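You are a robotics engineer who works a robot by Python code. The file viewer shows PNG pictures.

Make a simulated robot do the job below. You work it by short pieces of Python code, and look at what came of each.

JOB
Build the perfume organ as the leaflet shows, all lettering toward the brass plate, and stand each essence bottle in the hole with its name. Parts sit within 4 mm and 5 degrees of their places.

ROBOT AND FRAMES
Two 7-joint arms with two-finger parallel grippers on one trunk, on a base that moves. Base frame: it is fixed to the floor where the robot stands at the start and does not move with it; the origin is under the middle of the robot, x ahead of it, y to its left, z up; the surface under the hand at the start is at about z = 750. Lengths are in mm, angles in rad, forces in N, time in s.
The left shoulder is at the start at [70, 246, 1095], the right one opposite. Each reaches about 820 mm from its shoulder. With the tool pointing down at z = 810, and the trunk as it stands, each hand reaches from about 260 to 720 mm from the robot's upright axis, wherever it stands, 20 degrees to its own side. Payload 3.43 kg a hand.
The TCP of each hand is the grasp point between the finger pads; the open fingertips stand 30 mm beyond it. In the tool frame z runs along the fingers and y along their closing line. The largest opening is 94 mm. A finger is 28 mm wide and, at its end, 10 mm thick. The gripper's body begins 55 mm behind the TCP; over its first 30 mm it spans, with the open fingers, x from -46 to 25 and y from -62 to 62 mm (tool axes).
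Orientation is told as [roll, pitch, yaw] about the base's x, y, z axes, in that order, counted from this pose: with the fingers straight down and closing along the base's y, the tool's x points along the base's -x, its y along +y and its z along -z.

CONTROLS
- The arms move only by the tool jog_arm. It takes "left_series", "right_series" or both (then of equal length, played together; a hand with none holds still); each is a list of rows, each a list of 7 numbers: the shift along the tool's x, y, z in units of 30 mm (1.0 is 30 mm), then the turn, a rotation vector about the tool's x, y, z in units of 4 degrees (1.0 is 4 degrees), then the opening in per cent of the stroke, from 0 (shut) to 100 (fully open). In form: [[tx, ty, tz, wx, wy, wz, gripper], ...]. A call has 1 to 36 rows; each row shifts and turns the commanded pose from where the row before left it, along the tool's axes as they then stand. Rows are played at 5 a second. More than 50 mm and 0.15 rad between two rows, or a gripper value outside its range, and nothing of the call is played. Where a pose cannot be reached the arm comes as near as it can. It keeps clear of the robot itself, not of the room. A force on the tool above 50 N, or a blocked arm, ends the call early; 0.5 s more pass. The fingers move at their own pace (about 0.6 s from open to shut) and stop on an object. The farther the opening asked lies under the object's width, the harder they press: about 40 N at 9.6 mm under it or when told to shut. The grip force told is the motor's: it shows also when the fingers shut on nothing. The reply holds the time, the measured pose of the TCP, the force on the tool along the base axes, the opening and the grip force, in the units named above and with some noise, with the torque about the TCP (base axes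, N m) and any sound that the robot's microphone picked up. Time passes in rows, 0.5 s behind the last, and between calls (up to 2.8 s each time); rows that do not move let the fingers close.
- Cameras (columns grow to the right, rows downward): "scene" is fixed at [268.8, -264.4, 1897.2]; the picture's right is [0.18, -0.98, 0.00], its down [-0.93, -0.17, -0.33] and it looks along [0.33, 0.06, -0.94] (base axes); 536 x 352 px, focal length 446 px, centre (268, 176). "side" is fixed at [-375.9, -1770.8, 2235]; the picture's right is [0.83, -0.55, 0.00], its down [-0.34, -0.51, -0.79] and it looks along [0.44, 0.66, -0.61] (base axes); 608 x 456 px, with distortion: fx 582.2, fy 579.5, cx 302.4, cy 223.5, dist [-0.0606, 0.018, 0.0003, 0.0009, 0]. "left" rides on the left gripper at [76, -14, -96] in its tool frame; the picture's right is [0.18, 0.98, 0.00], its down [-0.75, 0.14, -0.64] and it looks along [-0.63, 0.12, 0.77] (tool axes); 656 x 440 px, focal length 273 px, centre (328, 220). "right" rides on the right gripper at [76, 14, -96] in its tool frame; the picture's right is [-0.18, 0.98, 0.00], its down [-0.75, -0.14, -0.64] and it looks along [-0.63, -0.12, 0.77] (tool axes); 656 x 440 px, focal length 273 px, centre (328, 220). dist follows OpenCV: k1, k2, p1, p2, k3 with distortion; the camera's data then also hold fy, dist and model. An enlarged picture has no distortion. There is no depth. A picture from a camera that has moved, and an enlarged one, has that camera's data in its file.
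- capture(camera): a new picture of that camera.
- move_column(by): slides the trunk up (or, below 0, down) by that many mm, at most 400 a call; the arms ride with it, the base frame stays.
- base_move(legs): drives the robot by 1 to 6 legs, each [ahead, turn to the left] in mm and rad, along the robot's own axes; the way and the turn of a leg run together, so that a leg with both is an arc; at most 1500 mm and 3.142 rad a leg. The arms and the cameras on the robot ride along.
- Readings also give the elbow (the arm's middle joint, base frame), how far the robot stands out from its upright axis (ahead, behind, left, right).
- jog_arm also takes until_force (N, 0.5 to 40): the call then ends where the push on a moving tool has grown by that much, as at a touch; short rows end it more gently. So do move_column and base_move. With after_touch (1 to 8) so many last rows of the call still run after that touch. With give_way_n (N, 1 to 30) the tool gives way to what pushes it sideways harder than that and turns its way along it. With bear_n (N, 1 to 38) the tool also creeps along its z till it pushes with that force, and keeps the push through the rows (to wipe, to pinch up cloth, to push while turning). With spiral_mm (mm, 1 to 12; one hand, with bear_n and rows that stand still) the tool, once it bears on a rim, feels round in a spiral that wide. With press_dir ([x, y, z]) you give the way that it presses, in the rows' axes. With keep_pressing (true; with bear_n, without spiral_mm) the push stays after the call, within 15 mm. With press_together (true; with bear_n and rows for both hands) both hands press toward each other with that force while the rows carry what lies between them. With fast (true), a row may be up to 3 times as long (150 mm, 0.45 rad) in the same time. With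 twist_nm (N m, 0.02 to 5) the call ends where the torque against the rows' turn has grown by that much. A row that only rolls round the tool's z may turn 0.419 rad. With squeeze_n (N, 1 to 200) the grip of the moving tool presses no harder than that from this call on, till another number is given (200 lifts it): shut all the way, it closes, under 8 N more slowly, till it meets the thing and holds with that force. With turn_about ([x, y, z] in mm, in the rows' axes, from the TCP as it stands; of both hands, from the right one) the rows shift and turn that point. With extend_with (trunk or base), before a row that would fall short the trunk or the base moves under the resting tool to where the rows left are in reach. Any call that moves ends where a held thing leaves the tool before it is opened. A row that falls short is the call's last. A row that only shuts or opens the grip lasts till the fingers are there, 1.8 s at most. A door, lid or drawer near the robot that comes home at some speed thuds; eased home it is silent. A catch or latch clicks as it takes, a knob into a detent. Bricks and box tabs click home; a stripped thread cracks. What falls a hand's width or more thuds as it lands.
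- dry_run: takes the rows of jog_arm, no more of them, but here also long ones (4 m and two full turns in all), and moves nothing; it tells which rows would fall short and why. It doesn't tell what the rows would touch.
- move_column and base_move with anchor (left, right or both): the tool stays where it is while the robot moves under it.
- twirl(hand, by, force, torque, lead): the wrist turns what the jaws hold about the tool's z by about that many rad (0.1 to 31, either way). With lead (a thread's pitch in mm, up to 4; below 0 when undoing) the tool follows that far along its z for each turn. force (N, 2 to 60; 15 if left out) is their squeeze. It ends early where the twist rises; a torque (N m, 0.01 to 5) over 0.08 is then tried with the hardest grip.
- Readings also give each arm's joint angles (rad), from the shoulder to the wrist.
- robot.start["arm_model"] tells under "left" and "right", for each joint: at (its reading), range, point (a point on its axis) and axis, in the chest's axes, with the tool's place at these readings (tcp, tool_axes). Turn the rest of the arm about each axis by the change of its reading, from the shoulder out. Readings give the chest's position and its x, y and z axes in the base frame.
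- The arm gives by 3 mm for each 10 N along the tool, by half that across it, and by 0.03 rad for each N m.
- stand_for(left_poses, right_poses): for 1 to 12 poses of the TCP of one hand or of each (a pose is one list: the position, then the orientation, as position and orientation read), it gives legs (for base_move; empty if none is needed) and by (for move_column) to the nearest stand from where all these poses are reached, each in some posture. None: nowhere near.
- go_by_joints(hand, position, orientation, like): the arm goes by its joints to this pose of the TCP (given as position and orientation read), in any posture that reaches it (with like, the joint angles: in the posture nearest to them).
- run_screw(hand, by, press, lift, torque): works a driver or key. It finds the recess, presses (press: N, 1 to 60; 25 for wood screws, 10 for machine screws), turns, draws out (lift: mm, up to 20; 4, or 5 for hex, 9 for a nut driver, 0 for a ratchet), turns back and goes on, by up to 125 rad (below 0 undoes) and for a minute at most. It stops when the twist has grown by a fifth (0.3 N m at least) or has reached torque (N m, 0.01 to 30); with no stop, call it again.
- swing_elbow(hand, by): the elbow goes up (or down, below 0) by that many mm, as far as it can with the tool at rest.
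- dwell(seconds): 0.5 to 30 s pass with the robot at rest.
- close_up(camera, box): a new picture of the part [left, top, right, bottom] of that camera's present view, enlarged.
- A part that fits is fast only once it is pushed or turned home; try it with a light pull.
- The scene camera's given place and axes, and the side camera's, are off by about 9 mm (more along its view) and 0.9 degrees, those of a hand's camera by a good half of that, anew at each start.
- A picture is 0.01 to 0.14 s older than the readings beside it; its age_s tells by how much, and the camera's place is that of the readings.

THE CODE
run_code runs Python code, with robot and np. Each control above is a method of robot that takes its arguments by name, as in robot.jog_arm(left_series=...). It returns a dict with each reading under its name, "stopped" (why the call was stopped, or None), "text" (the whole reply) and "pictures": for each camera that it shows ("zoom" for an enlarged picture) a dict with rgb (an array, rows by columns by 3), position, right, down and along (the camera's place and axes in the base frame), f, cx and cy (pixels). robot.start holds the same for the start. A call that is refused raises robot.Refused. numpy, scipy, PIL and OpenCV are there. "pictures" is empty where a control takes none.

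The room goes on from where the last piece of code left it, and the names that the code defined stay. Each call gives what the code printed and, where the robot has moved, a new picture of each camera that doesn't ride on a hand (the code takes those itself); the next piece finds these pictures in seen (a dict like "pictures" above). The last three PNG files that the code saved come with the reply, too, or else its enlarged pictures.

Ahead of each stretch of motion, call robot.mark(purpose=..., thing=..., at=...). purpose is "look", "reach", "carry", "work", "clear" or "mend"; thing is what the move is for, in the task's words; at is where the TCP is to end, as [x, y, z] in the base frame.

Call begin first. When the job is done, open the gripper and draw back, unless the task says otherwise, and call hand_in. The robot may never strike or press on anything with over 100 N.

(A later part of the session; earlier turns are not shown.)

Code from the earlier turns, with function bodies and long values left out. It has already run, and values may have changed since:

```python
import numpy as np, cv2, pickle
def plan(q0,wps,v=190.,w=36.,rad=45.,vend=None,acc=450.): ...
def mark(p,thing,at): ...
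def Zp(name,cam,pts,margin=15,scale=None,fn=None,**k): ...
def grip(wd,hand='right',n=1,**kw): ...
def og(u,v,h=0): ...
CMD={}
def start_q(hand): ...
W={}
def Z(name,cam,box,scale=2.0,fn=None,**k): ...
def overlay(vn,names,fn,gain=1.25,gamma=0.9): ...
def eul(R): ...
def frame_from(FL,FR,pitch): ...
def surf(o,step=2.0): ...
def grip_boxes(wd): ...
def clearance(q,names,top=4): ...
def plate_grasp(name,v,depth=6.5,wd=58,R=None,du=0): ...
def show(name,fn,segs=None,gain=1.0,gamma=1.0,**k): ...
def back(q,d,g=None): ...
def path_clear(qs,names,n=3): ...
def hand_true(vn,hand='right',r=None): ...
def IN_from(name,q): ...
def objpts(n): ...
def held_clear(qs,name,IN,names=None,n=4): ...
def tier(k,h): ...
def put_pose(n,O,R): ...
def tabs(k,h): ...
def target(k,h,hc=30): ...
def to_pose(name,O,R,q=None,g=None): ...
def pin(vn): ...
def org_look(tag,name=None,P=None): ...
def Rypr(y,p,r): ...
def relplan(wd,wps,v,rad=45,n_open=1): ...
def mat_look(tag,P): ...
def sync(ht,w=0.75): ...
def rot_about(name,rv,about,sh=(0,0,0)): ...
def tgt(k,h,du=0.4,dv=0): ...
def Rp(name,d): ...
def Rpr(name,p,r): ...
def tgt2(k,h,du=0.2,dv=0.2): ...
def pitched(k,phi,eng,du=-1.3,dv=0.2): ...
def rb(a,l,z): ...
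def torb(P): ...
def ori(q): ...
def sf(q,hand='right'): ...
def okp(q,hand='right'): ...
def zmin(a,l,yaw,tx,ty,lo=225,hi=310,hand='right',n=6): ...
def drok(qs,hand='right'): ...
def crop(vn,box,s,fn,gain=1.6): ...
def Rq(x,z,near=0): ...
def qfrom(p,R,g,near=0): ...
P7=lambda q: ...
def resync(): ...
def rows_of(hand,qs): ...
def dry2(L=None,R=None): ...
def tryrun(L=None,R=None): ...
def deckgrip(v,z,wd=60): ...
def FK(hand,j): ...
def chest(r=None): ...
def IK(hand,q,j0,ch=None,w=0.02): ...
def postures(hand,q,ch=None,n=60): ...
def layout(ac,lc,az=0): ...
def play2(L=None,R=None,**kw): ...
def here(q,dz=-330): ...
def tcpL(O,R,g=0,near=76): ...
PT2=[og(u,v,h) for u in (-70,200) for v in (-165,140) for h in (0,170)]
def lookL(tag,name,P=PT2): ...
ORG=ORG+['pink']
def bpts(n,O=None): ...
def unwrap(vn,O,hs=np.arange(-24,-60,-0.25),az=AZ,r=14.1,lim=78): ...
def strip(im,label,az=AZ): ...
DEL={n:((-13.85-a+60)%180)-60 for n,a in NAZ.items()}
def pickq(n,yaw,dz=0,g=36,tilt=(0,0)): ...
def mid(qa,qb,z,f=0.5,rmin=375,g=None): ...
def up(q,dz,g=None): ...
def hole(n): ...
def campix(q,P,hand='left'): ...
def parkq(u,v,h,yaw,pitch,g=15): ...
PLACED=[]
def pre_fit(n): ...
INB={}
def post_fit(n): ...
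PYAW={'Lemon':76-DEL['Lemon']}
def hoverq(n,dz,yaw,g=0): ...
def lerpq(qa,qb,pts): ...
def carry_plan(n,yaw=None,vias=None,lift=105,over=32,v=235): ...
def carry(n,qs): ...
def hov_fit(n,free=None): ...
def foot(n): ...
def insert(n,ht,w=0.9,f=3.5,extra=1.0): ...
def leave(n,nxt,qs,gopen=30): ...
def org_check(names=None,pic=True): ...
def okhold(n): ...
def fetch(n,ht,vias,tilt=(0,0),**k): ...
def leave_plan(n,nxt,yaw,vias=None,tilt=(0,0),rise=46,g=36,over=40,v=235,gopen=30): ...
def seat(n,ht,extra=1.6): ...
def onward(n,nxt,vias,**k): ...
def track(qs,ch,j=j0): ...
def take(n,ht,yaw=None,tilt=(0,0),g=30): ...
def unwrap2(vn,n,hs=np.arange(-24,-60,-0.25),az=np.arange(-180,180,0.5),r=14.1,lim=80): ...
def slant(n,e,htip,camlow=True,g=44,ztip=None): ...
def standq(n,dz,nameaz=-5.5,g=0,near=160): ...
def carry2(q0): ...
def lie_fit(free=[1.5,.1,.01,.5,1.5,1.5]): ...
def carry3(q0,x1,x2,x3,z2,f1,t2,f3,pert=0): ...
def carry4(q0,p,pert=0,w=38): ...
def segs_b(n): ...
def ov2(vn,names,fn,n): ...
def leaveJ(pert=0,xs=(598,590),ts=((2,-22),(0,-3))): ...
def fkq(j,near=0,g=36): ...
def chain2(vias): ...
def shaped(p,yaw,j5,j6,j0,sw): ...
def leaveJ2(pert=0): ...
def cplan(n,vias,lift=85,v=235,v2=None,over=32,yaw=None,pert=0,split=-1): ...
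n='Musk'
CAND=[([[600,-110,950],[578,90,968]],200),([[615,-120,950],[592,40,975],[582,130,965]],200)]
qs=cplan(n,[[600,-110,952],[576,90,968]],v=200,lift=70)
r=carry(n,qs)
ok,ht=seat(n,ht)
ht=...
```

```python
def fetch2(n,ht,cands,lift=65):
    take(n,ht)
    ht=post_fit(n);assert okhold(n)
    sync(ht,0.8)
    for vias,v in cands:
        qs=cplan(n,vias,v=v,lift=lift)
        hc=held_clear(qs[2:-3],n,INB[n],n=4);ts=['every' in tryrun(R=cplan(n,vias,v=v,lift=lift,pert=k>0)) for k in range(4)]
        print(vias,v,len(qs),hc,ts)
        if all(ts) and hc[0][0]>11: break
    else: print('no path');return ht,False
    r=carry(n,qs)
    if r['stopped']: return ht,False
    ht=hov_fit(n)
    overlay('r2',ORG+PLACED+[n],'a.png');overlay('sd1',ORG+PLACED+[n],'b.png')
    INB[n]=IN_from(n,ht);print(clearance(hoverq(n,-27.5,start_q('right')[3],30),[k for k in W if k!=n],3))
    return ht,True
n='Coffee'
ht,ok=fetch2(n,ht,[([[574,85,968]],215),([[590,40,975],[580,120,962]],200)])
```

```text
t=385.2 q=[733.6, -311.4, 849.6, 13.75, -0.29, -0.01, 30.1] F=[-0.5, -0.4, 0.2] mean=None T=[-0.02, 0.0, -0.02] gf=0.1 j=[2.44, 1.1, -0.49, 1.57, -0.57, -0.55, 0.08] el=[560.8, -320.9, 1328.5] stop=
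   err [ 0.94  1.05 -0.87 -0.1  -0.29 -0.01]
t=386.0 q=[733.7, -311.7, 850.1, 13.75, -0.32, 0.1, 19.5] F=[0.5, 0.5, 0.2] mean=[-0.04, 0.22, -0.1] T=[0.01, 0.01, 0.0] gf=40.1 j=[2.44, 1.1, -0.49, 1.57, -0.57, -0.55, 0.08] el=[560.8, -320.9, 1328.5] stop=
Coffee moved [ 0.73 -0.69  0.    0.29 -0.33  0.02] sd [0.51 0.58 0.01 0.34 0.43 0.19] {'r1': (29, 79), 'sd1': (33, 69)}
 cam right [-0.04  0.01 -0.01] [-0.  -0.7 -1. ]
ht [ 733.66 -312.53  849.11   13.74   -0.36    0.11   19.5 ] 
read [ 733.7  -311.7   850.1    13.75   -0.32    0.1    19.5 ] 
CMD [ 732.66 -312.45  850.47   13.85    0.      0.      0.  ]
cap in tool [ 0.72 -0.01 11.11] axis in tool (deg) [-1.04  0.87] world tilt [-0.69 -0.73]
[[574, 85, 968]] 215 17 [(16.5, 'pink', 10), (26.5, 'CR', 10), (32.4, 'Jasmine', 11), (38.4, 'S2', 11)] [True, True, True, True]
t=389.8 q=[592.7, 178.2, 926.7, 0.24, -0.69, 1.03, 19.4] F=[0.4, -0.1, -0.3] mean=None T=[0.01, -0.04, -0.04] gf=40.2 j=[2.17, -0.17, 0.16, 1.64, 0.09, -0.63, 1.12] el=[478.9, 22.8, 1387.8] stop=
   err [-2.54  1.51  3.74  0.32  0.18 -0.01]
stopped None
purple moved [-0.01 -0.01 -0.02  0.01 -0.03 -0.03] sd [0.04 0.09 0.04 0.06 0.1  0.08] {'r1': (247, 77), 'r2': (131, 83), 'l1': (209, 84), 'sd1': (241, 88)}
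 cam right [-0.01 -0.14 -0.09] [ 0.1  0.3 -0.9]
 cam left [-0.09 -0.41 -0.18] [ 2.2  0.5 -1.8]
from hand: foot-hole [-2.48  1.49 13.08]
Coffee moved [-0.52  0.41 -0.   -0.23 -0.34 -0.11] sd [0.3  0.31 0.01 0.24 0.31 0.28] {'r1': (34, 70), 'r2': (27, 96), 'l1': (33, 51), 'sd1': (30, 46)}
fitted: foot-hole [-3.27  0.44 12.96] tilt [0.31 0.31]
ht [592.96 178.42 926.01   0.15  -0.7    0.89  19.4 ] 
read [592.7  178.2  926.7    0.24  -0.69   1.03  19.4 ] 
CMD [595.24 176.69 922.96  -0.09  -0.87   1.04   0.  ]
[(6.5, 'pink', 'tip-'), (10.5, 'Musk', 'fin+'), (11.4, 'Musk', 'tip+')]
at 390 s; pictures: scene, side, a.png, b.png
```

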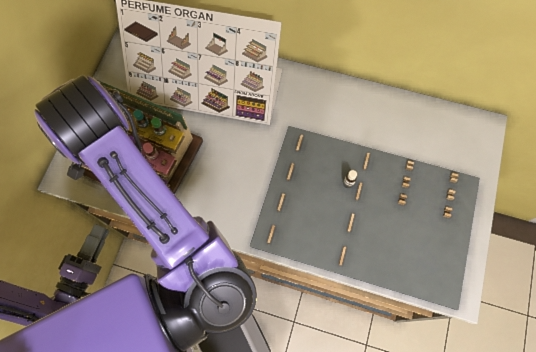

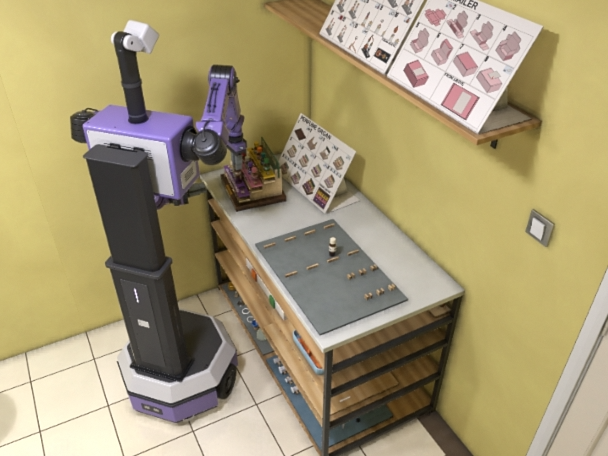

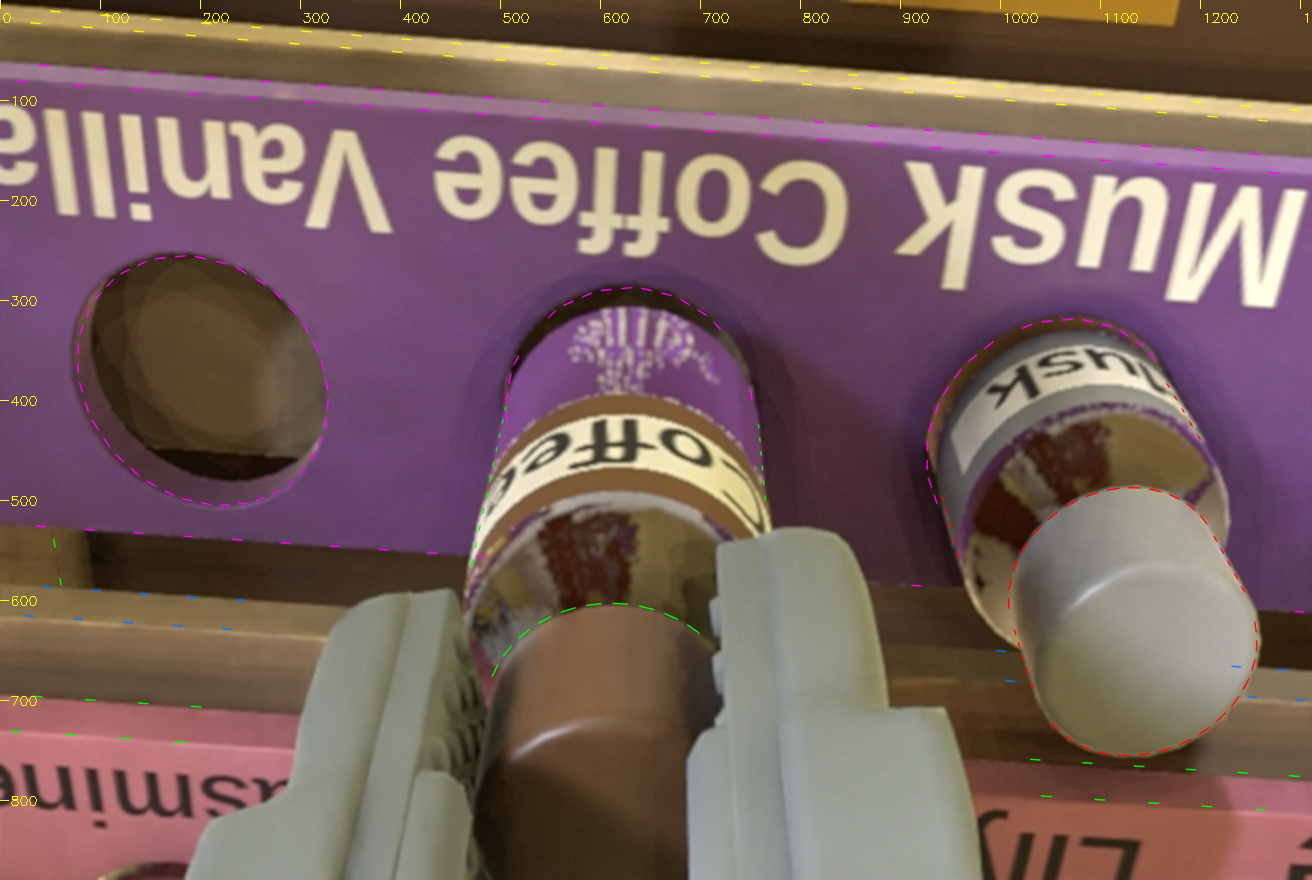

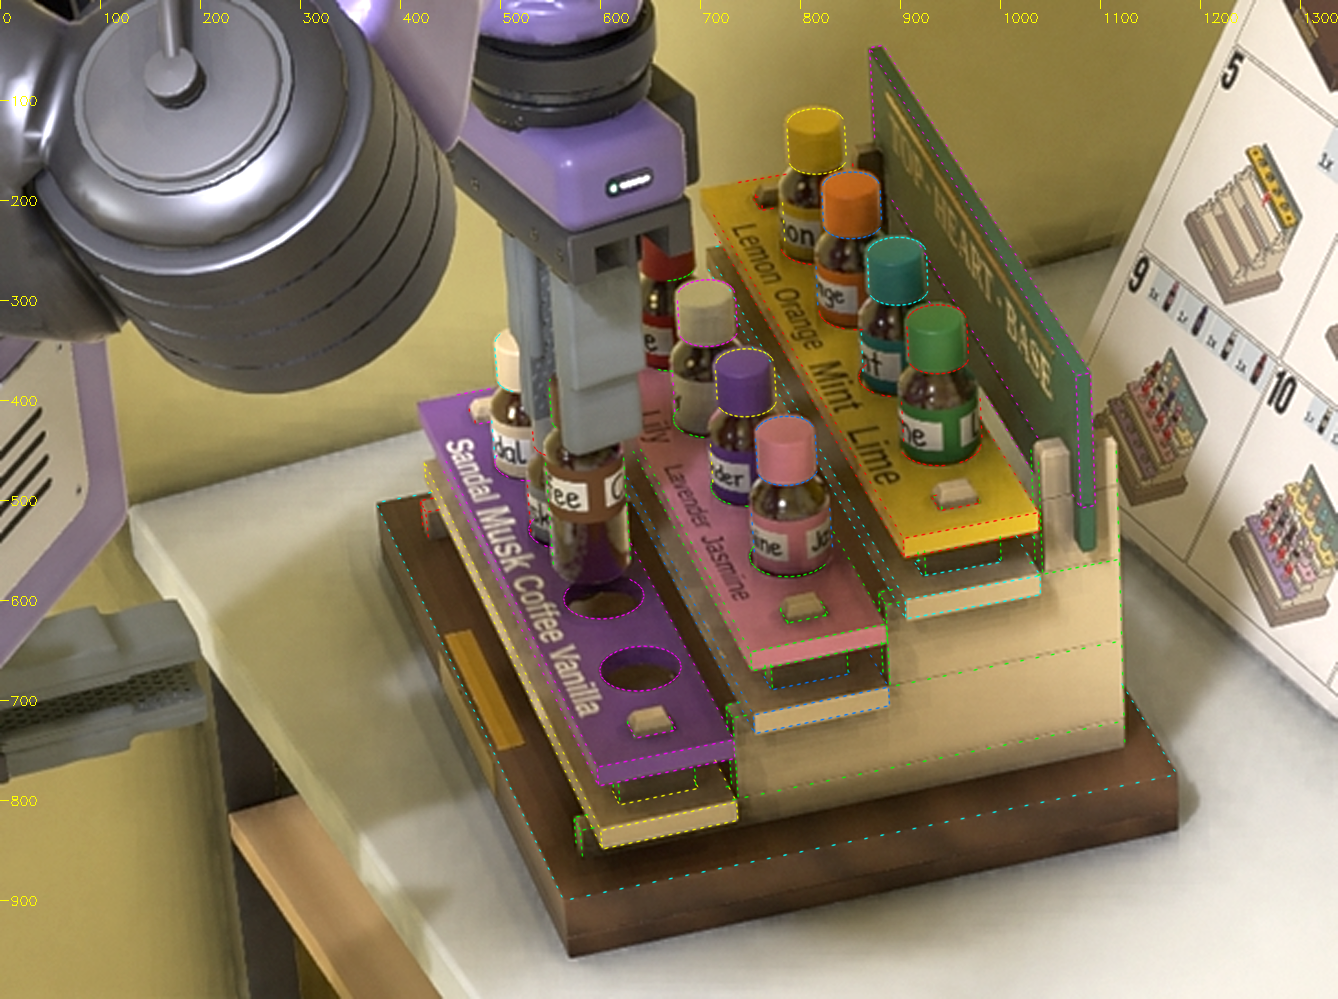

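```python
PYAW['Vanilla']=3-DEL['Vanilla'];GD=13.2
ok,ht=seat(n,ht,extra=1.3)
if ok: ht=onward(n,'Vanilla',[[582,90,940]],over=35)
```

```text
t=392.4 q=[593.5, 176.8, 886.8, 0.06, -0.57, 0.52, 19.4] F=[0.3, 0.0, -0.1] mean=None T=[0.04, -0.03, 0.0] gf=40.3 j=[2.06, -0.19, 0.13, 1.58, 0.07, -0.56, 1.1] el=[490.3, 33.2, 1363.1] stop=stopped in row 9 (right hand): the force on the tool changed by as much as was asked; the commanded pose now lies on the row's line, as far along as t
   err [0. 0. 0. 0. 0. 0.]
stopped stopped in row 9 (right hand): the force on the tool changed by as much as was asked; the commanded pose now lies on the row's line, as far along as the tool got
purple moved [-0.   -0.   -0.16 -0.33 -0.35 -0.07] sd [0.04 0.09 0.04 0.06 0.1  0.08] {'r1': (235, 86), 'r2': (101, 88), 'l1': (189, 83), 'sd1': (235, 87)}
 cam left [-0.1  -0.26 -0.21] [ 1.6  0.6 -1. ]
 cam right [-0.16  0.02  0.03] [ 0.6  0.3 -0.4]
from hand: foot-hole [ -0.83  -0.38 -26.56]
Coffee moved [-0.11 -0.03 -0.   -0.06  0.12  0.02] sd [0.37 0.42 0.01 0.22 0.29 0.25] {'r1': (23, 86), 'r2': (15, 100), 'l1': (34, 50), 'sd1': (19, 68)}
fitted: foot-hole [ -0.84  -0.4  -26.54] tilt [-0.07  0.36]
ht [594.11 176.83 886.42   0.09  -0.73   0.54  19.4 ] 
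read [593.5  176.8  886.8    0.06  -0.57   0.52  19.4 ] 
CMD [593.5  176.8  886.8    0.06  -0.57   0.52  19.4 ]
SEATED
17 rows; hand [((10.8, 'pink', 'tip-'), 0), ((13.4, 'Vanilla', 'tip+'), 16), ((20.7, 'Musk', 'tip+'), 1), ((21.0, 'Vanilla', 'tip+'), 15)] own [((4.4, 'Coffee', 'tip+'), 0), ((15.4, 'Coffee', 'tip+'), 1), ((30.0, 'Coffee', 'tip+'), 2)]
every row is in reach
t=393.1 q=[593.5, 176.8, 886.6, 0.06, -0.57, 0.52, 30.6] F=[-0.2, 0.3, 0.0] mean=[-0.03, -0.24, 0.36] T=[-0.01, 0.0, 0.0] gf=0.2 j=[2.06, -0.19, 0.13, 1.59, 0.07, -0.56, 1.1] el=[490.3, 33.2, 1363.1] stop=
t=397.4 q=[687.7, -397.3, 879.8, -19.88, 0.25, -0.33, 36.0] F=[0.8, -0.8, -0.7] mean=None T=[-0.01, 0.02, 0.03] gf=0.1 j=[2.71, 1.03, -0.95, 1.66, -0.15, -0.48, 0.13] el=[534.3, -337.2, 1363.4] stop=
   err [ 1.2  -1.2   0.66  0.27  0.25 -0.33]
stopped None
CHECK Coffee foot-hole [ -1.13  -0.11 -26.38] tilt [ 0.   -0.43]
Vanilla moved [-0.    0.   -0.   -0.12 -0.24 -0.  ] sd [0.01 0.01 0.01 0.3  0.36 0.28] {'r1': (61, 78), 'sd1': (43, 88)}
 cam right [-0.03  0.   -0.02] [ 0.  -0.8 -1.4]
ht [ 687.69 -398.16  878.45  -19.9     0.21   -0.33   36.  ] 
read [ 687.7  -397.3   879.8   -19.88    0.25   -0.33   36.  ] 
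CMD [ 686.5  -396.1   879.14  -20.15    0.      0.     36.  ]
cap in tool [ 2.02  1.04 40.51]
at 397 s; pictures: scene, side, a.png, b.png, c.png
```

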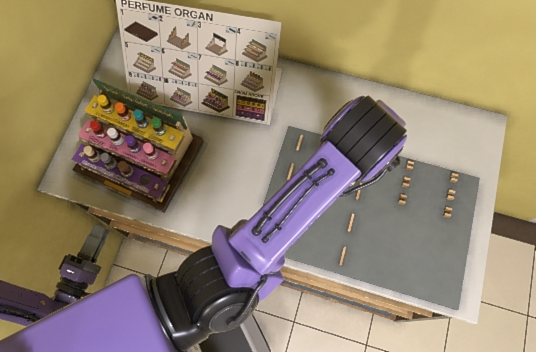

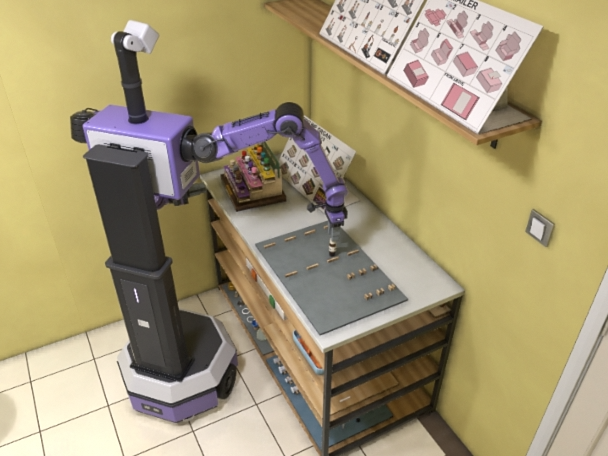

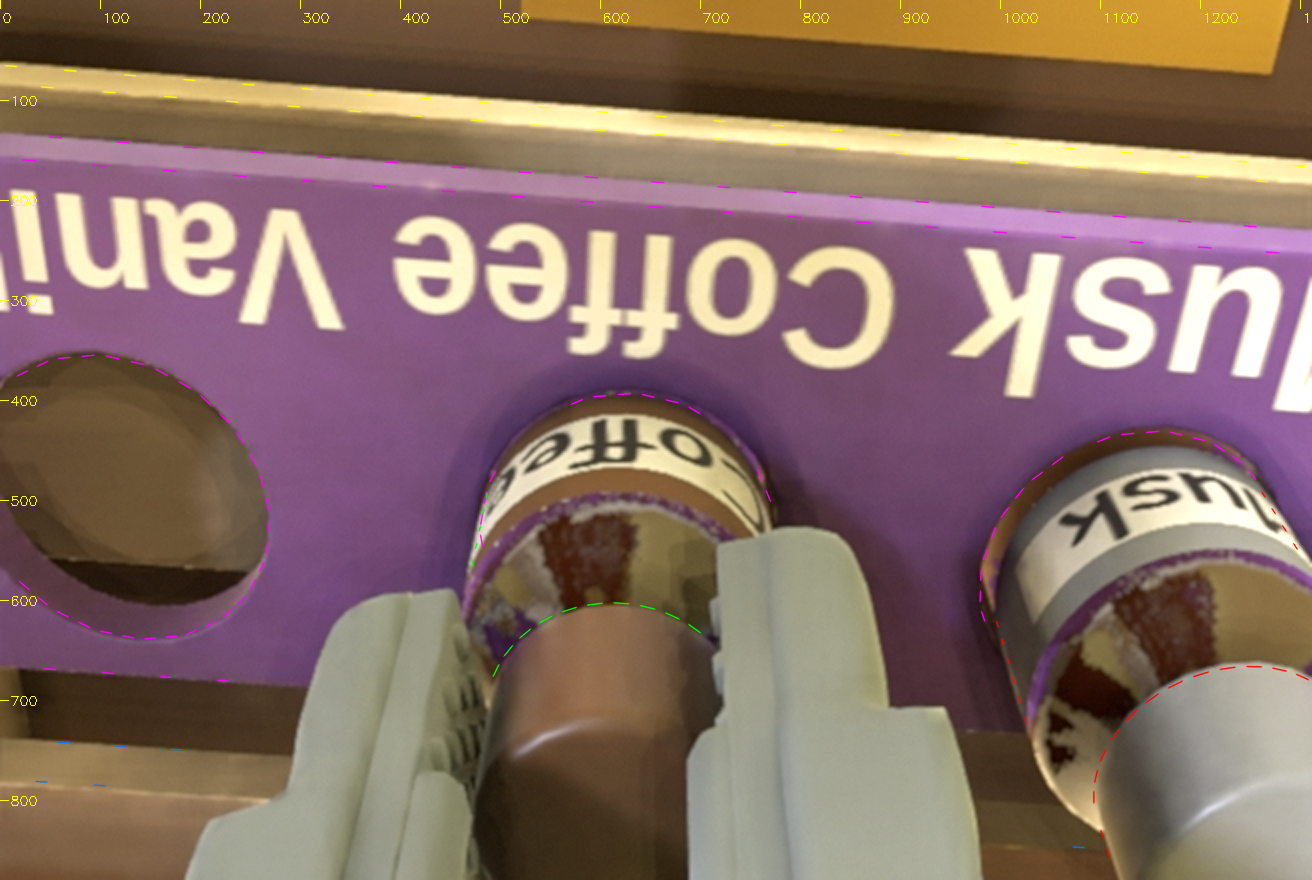

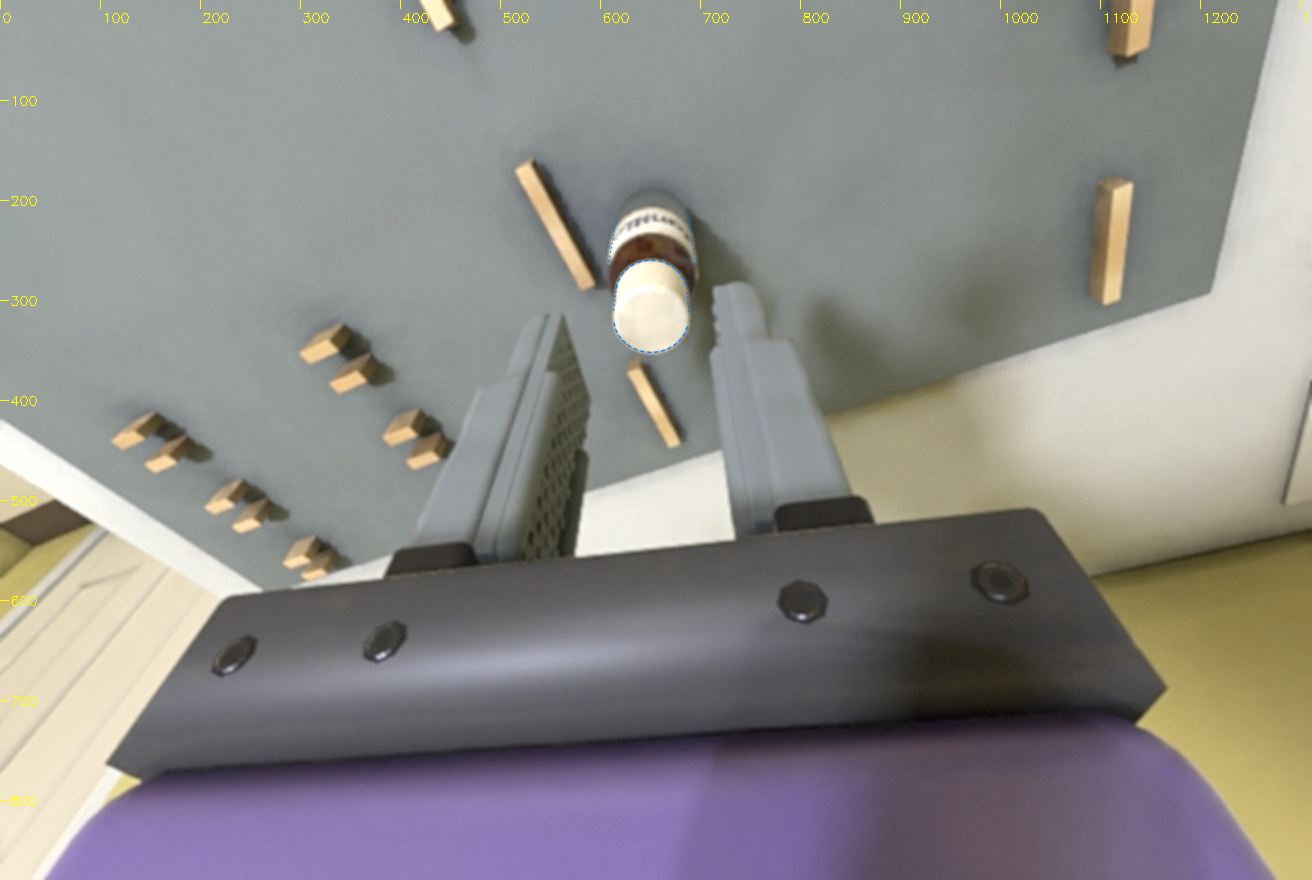

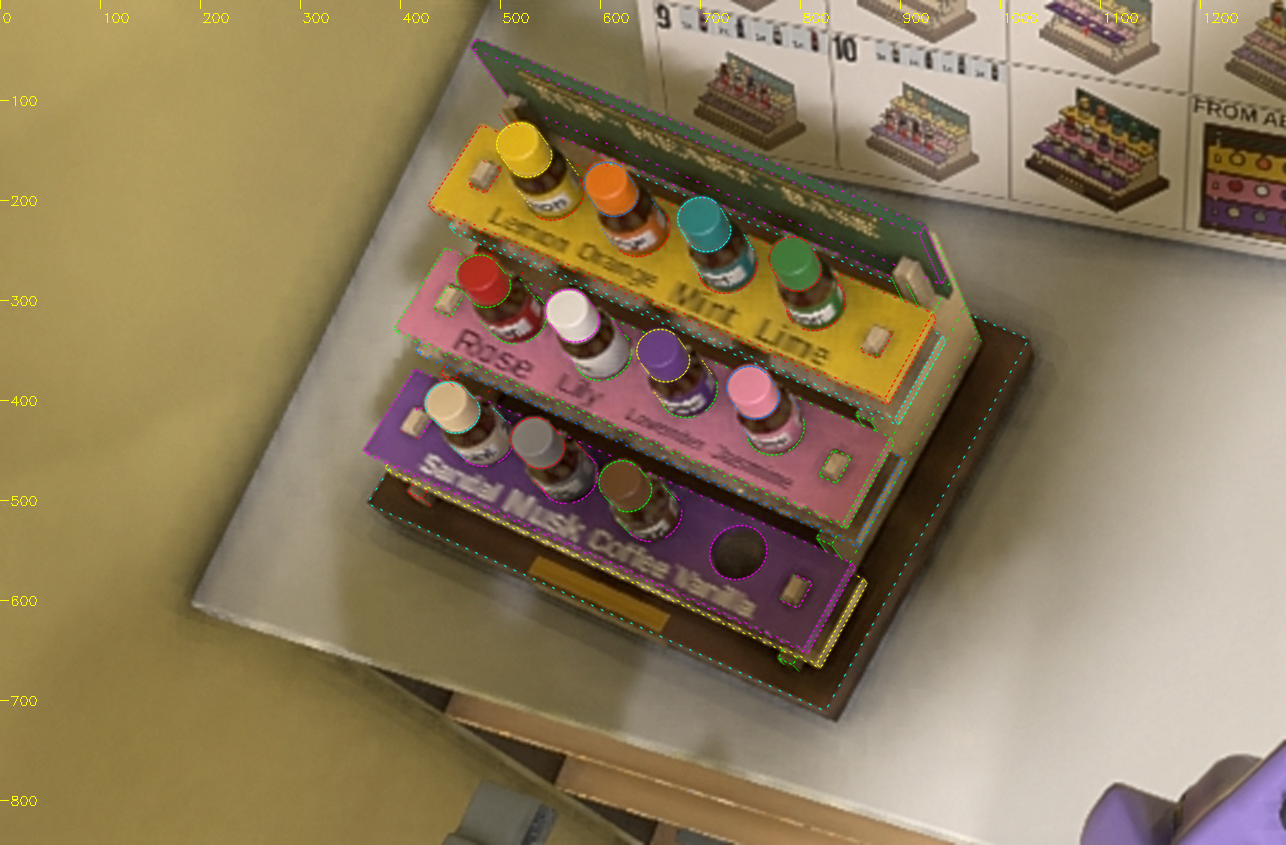

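```python
n='Vanilla'
ht,ok=fetch2(n,ht,[([[575,50,962]],215),([[572,60,968]],200)])
```

```text
t=398.5 q=[686.6, -395.2, 849.8, -20.34, 0.23, -0.03, 29.9] F=[0.0, 0.4, 0.0] mean=None T=[-0.02, 0.01, 0.0] gf=0.0 j=[2.61, 1.1, -0.86, 1.6, -0.19, -0.46, 0.15] el=[540.1, -343.2, 1339.1] stop=
   err [ 0.22  1.14 -1.34 -0.19  0.23 -0.03]
t=399.1 q=[685.4, -396.0, 852.0, -20.34, 0.23, -0.03, 19.2] F=[0.6, -0.6, 0.8] mean=[0.22, -0.13, -0.23] T=[0.02, -0.01, 0.0] gf=39.8 j=[2.61, 1.1, -0.86, 1.6, -0.18, -0.45, 0.15] el=[540.1, -343.2, 1339.1] stop=
Vanilla moved [ 0.01  0.11 -0.   -0.23 -0.03  0.01] sd [0.53 0.62 0.01 0.7  0.76 0.2 ] {'r1': (32, 75), 'sd1': (21, 90)}
 cam right [-0.   -0.03  0.01] [ 0.7 -0.1 -0.5]
ht [ 686.13 -396.07  851.49  -20.33    0.23   -0.06   19.2 ] 
read [ 685.4  -396.    852.    -20.34    0.23   -0.03   19.2 ] 
CMD [ 686.38 -396.34  851.14  -20.15    0.      0.      0.  ]
cap in tool [-0.14 -0.34 13.54] axis in tool (deg) [ 0.08 -0.27] world tilt [ 0.11 -0.01]
[[575, 50, 962]] 215 17 [(8.9, 'pink', 11), (25.5, 'CR', 11), (33.7, 'S2', 11), (42.2, 'purple', 11)] [True, True, True, True]
[[572, 60, 968]] 200 18 [(14.5, 'pink', 12), (29.6, 'CR', 12), (39.0, 'S2', 12), (47.1, 'purple', 12)] [True, True, True, True]
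t=403.3 q=[582.2, 127.9, 926.1, 2.75, 0.39, 0.25, 19.2] F=[-0.3, -0.5, -0.3] mean=None T=[0.0, -0.03, 0.01] gf=40.0 j=[2.26, -0.17, 0.1, 1.86, 0.2, -0.45, 0.85] el=[474.9, 12.4, 1413.5] stop=
   err [ 0.57 -0.05  0.79 -0.11  0.12  0.31]
stopped None
purple moved [-0.02  0.01 -0.02 -0.03  0.1  -0.  ] sd [0.04 0.09 0.04 0.06 0.1  0.08] {'r1': (212, 81), 'r2': (123, 91), 'l1': (196, 83), 'sd1': (195, 89)}
 cam right [-0.03 -0.02  0.08] [-1.3  0.3 -2. ]
 cam left [-0.11 -0.23 -0.24] [ 1.3  0.9 -0.7]
from hand: foot-hole [-1.22 -0.01  8.79]
Vanilla moved [ 0.3  -0.04 -0.   -0.23  0.3   0.65] sd [0.27 0.31 0.01 0.23 0.25 0.2 ] {'r1': (37, 70), 'r2': (30, 90), 'l1': (38, 73), 'sd1': (35, 54)}
fitted: foot-hole [-1.79  0.46  9.45] tilt [ 0.46 -0.28]
ht [580.9  128.2  924.12   2.83   0.36   0.23  19.2 ] 
read [582.2  127.9  926.1    2.75   0.39   0.25  19.2 ] 
CMD [581.63 127.95 925.31   2.86   0.27  -0.06   0.  ]
[(6.9, 'pink', 'tip-'), (10.8, 'Coffee', 'fin+'), (10.9, 'Coffee', 'tip+')]
at 403 s; pictures: scene, side, a.png, b.png
```

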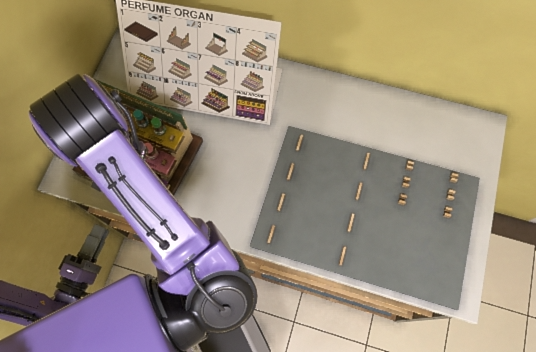

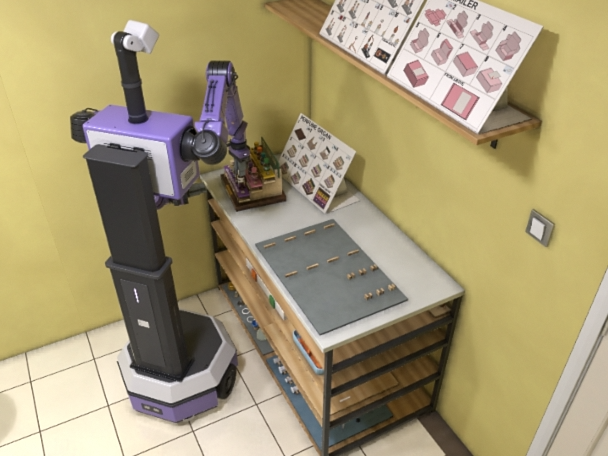

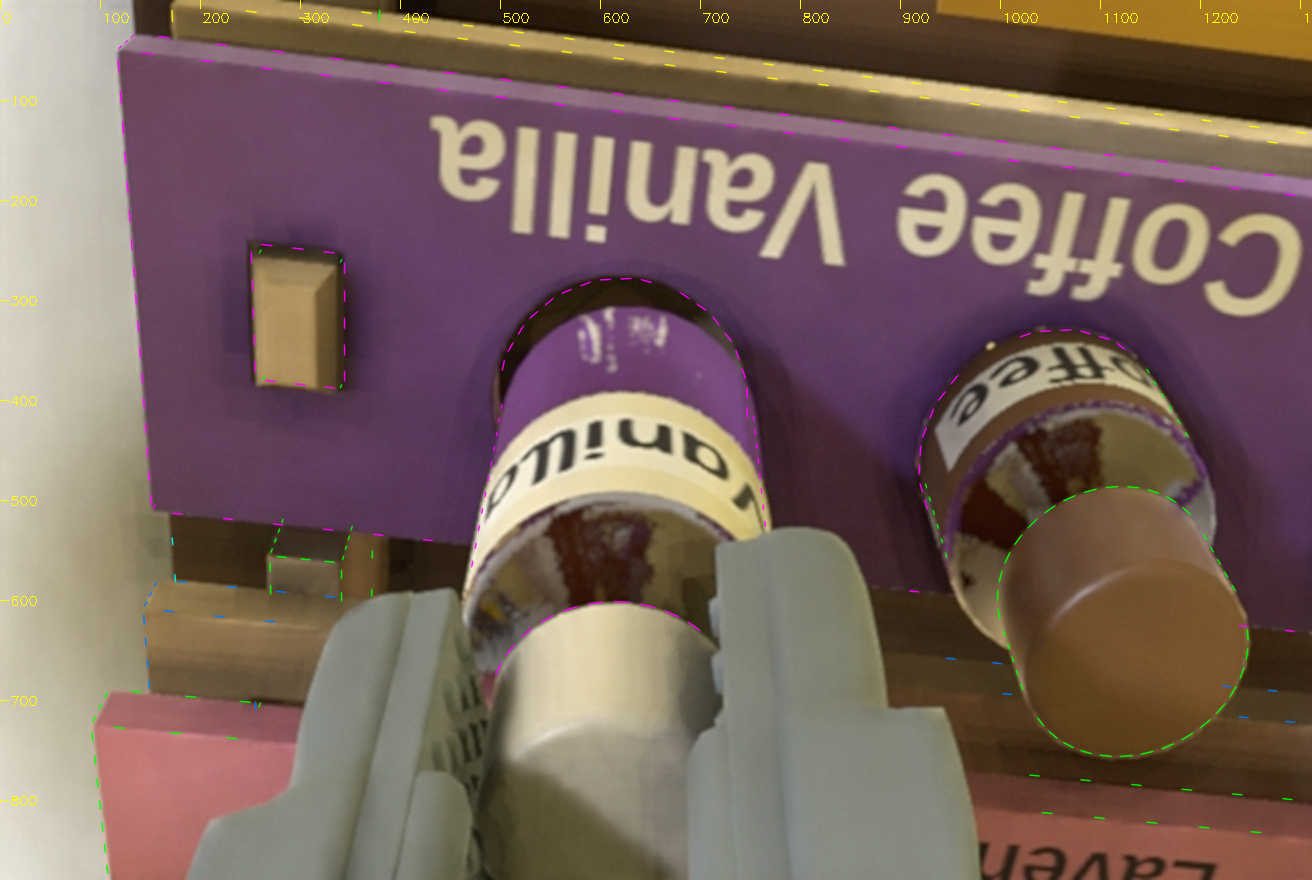

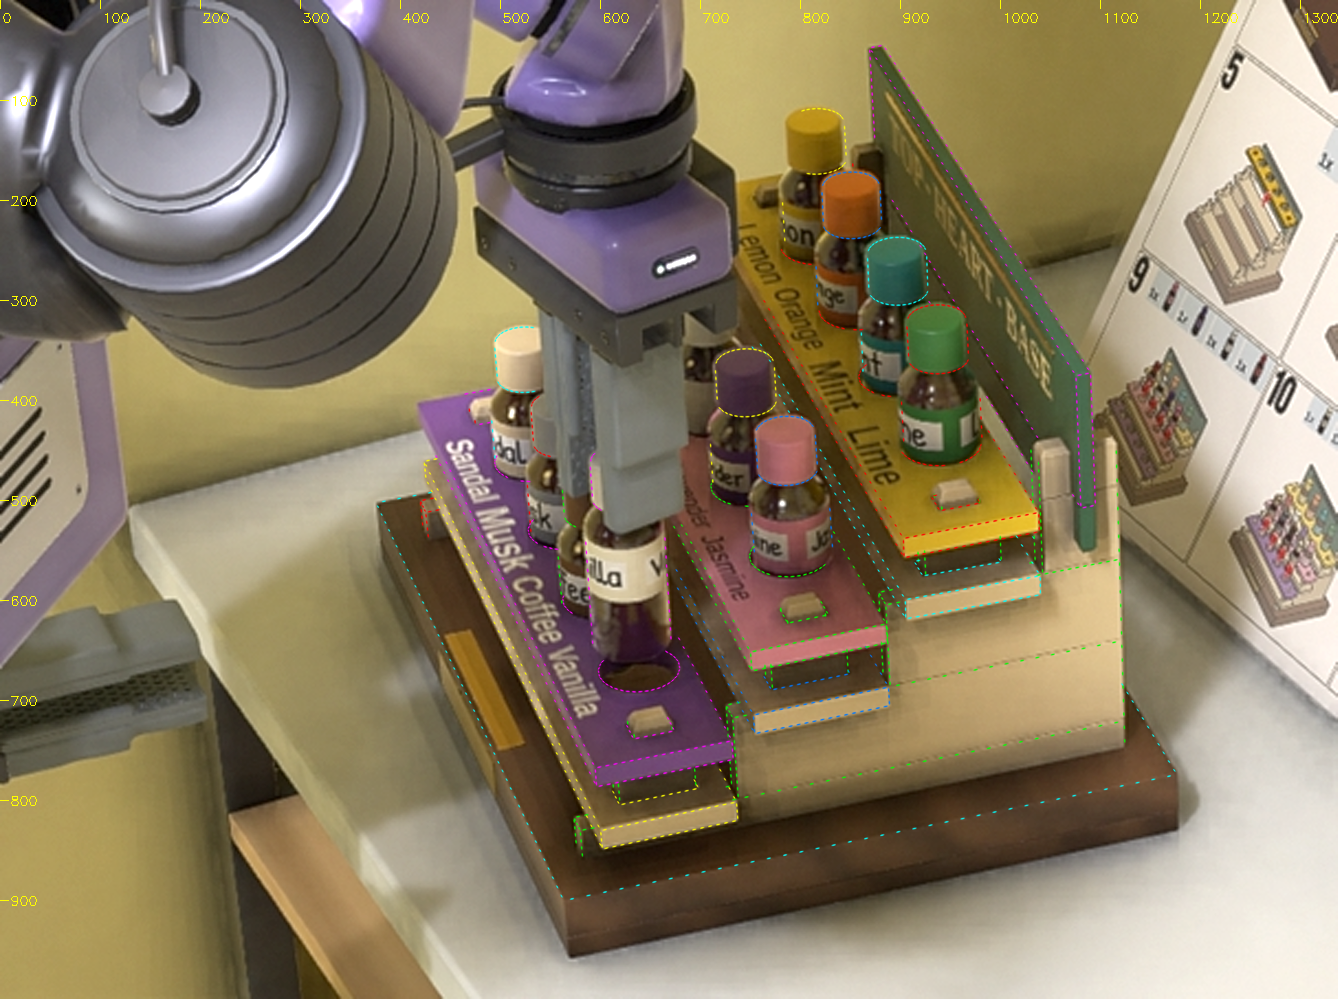

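```python
ok,ht=seat(n,ht,extra=1.0)
if ok:
    q0=start_q('right').copy();q0[6]=30
    a=up(q0,48);m=np.r_[590,30,955,-3,0,0,50];e=np.r_[625,-190,965,-12,0,0,94]
    QR=plan(q0,[a,m,e],v=200,w=30,rad=20)
    print(path_clear(QR,[k for k in W if k!=n],3),path_clear(QR,[n],3))
    ql=start_q('left').copy();ql[6]=94
    QL=[ql]*len(QR);print(tryrun(L=QL,R=QR))
    mark('clear','Vanilla bottle',e[:3]);grip(30);CMD['right'][6]=30;PLACED.append(n)
    r=play2(L=QL,R=QR);print(r['stopped'])
    PA=np.vstack([PT2,og(150,100,175),og(150,-100,175)])
    Zp('sdp','side',PA,8);Zp('scp','scene',PA,8);Z('l1','left',[190,0,500,260],2.0)
    show('sdp','a.png');show('scp','b.png');show('l1','c.png')
```

```text
t=405.3 q=[581.9, 127.0, 888.9, 2.92, -0.1, -0.29, 19.2] F=[-0.3, -0.1, 0.1] mean=None T=[-0.01, 0.0, 0.02] gf=39.6 j=[2.14, -0.19, 0.08, 1.8, 0.19, -0.39, 0.84] el=[483.5, 30.8, 1384.2] stop=
   err [-0.02 -0.94  1.52  0.09 -0.08 -0.15]
stopped None
purple moved [ 0.02 -0.01 -0.02  0.06  0.37 -0.05] sd [0.04 0.09 0.04 0.06 0.1  0.08] {'r1': (190, 84), 'r2': (104, 91), 'l1': (163, 84), 'sd1': (179, 85)}
 cam right [ 0.04  0.04 -0.09] [ 0.7  1.  -1.8]
 cam left [-0.13 -0.36 -0.21] [ 1.9  0.6 -1.6]
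from hand: foot-hole [  0.75  -0.2  -27.6 ]
Vanilla moved [-0.17  0.15 -0.   -0.11  0.14  0.14] sd [0.36 0.46 0.01 0.24 0.23 0.23] {'r1': (29, 79), 'r2': (20, 90), 'l1': (35, 51), 'sd1': (18, 72)}
fitted: foot-hole [  0.56  -0.46 -27.46] tilt [-0.09  0.24]
ht [582.56 127.98 887.01   2.83  -0.06  -0.25  19.2 ] 
read [581.9  127.   888.9    2.92  -0.1   -0.29  19.2 ] 
CMD [581.92 127.94 887.38   2.83  -0.02  -0.14   0.  ]
SEATED
[((9.9, 'pink', 'tip-'), 0), ((18.5, 'Coffee', 'tip+'), 1), ((31.2, 'Jasmine', 'tip+'), 2)] [((4.3, 'Vanilla', 'tip-'), 0), ((15.7, 'Vanilla', 'tip+'), 1), ((36.1, 'Vanilla', 'tip+'), 2)]
every row is in reach
t=405.9 q=[582.0, 126.9, 887.4, 2.86, -0.16, -0.24, 30.2] F=[0.0, 0.0, 0.1] mean=[-0.03, -0.23, -0.03] T=[-0.03, 0.02, 0.03] gf=0.1 j=[2.14, -0.19, 0.08, 1.8, 0.19, -0.39, 0.84] el=[482.0, 25.6, 1383.3] stop=
t=408.8 q=[406.9, 192.5, 848.1, 80.39, -14.91, -88.54, 93.8] F=[0.1, 0.9, -1.9] mean=None T=[-0.02, 0.0, -0.02] gf=0.0 j=[1.31, -0.01, 0.32, 1.72, -1.49, 1.95, 0.41] el=[236.3, 371.2, 1150.4] stop=
   err [ 0.29  0.52 -2.32  0.23  0.49  0.14]
t=408.8 q=[626.3, -188.1, 967.7, -11.86, -0.28, 0.06, 92.6] F=[0.8, -0.2, -0.1] mean=None T=[0.03, -0.03, 0.0] gf=0.1 j=[2.67, 0.41, -0.61, 2.27, -0.06, -0.3, 0.36] el=[509.4, -193.4, 1471.8] stop=
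   err [ 1.3   1.9   2.7   0.14 -0.28  0.06]
None
at 409 s; pictures: scene, side, a.png, b.png, c.png
```

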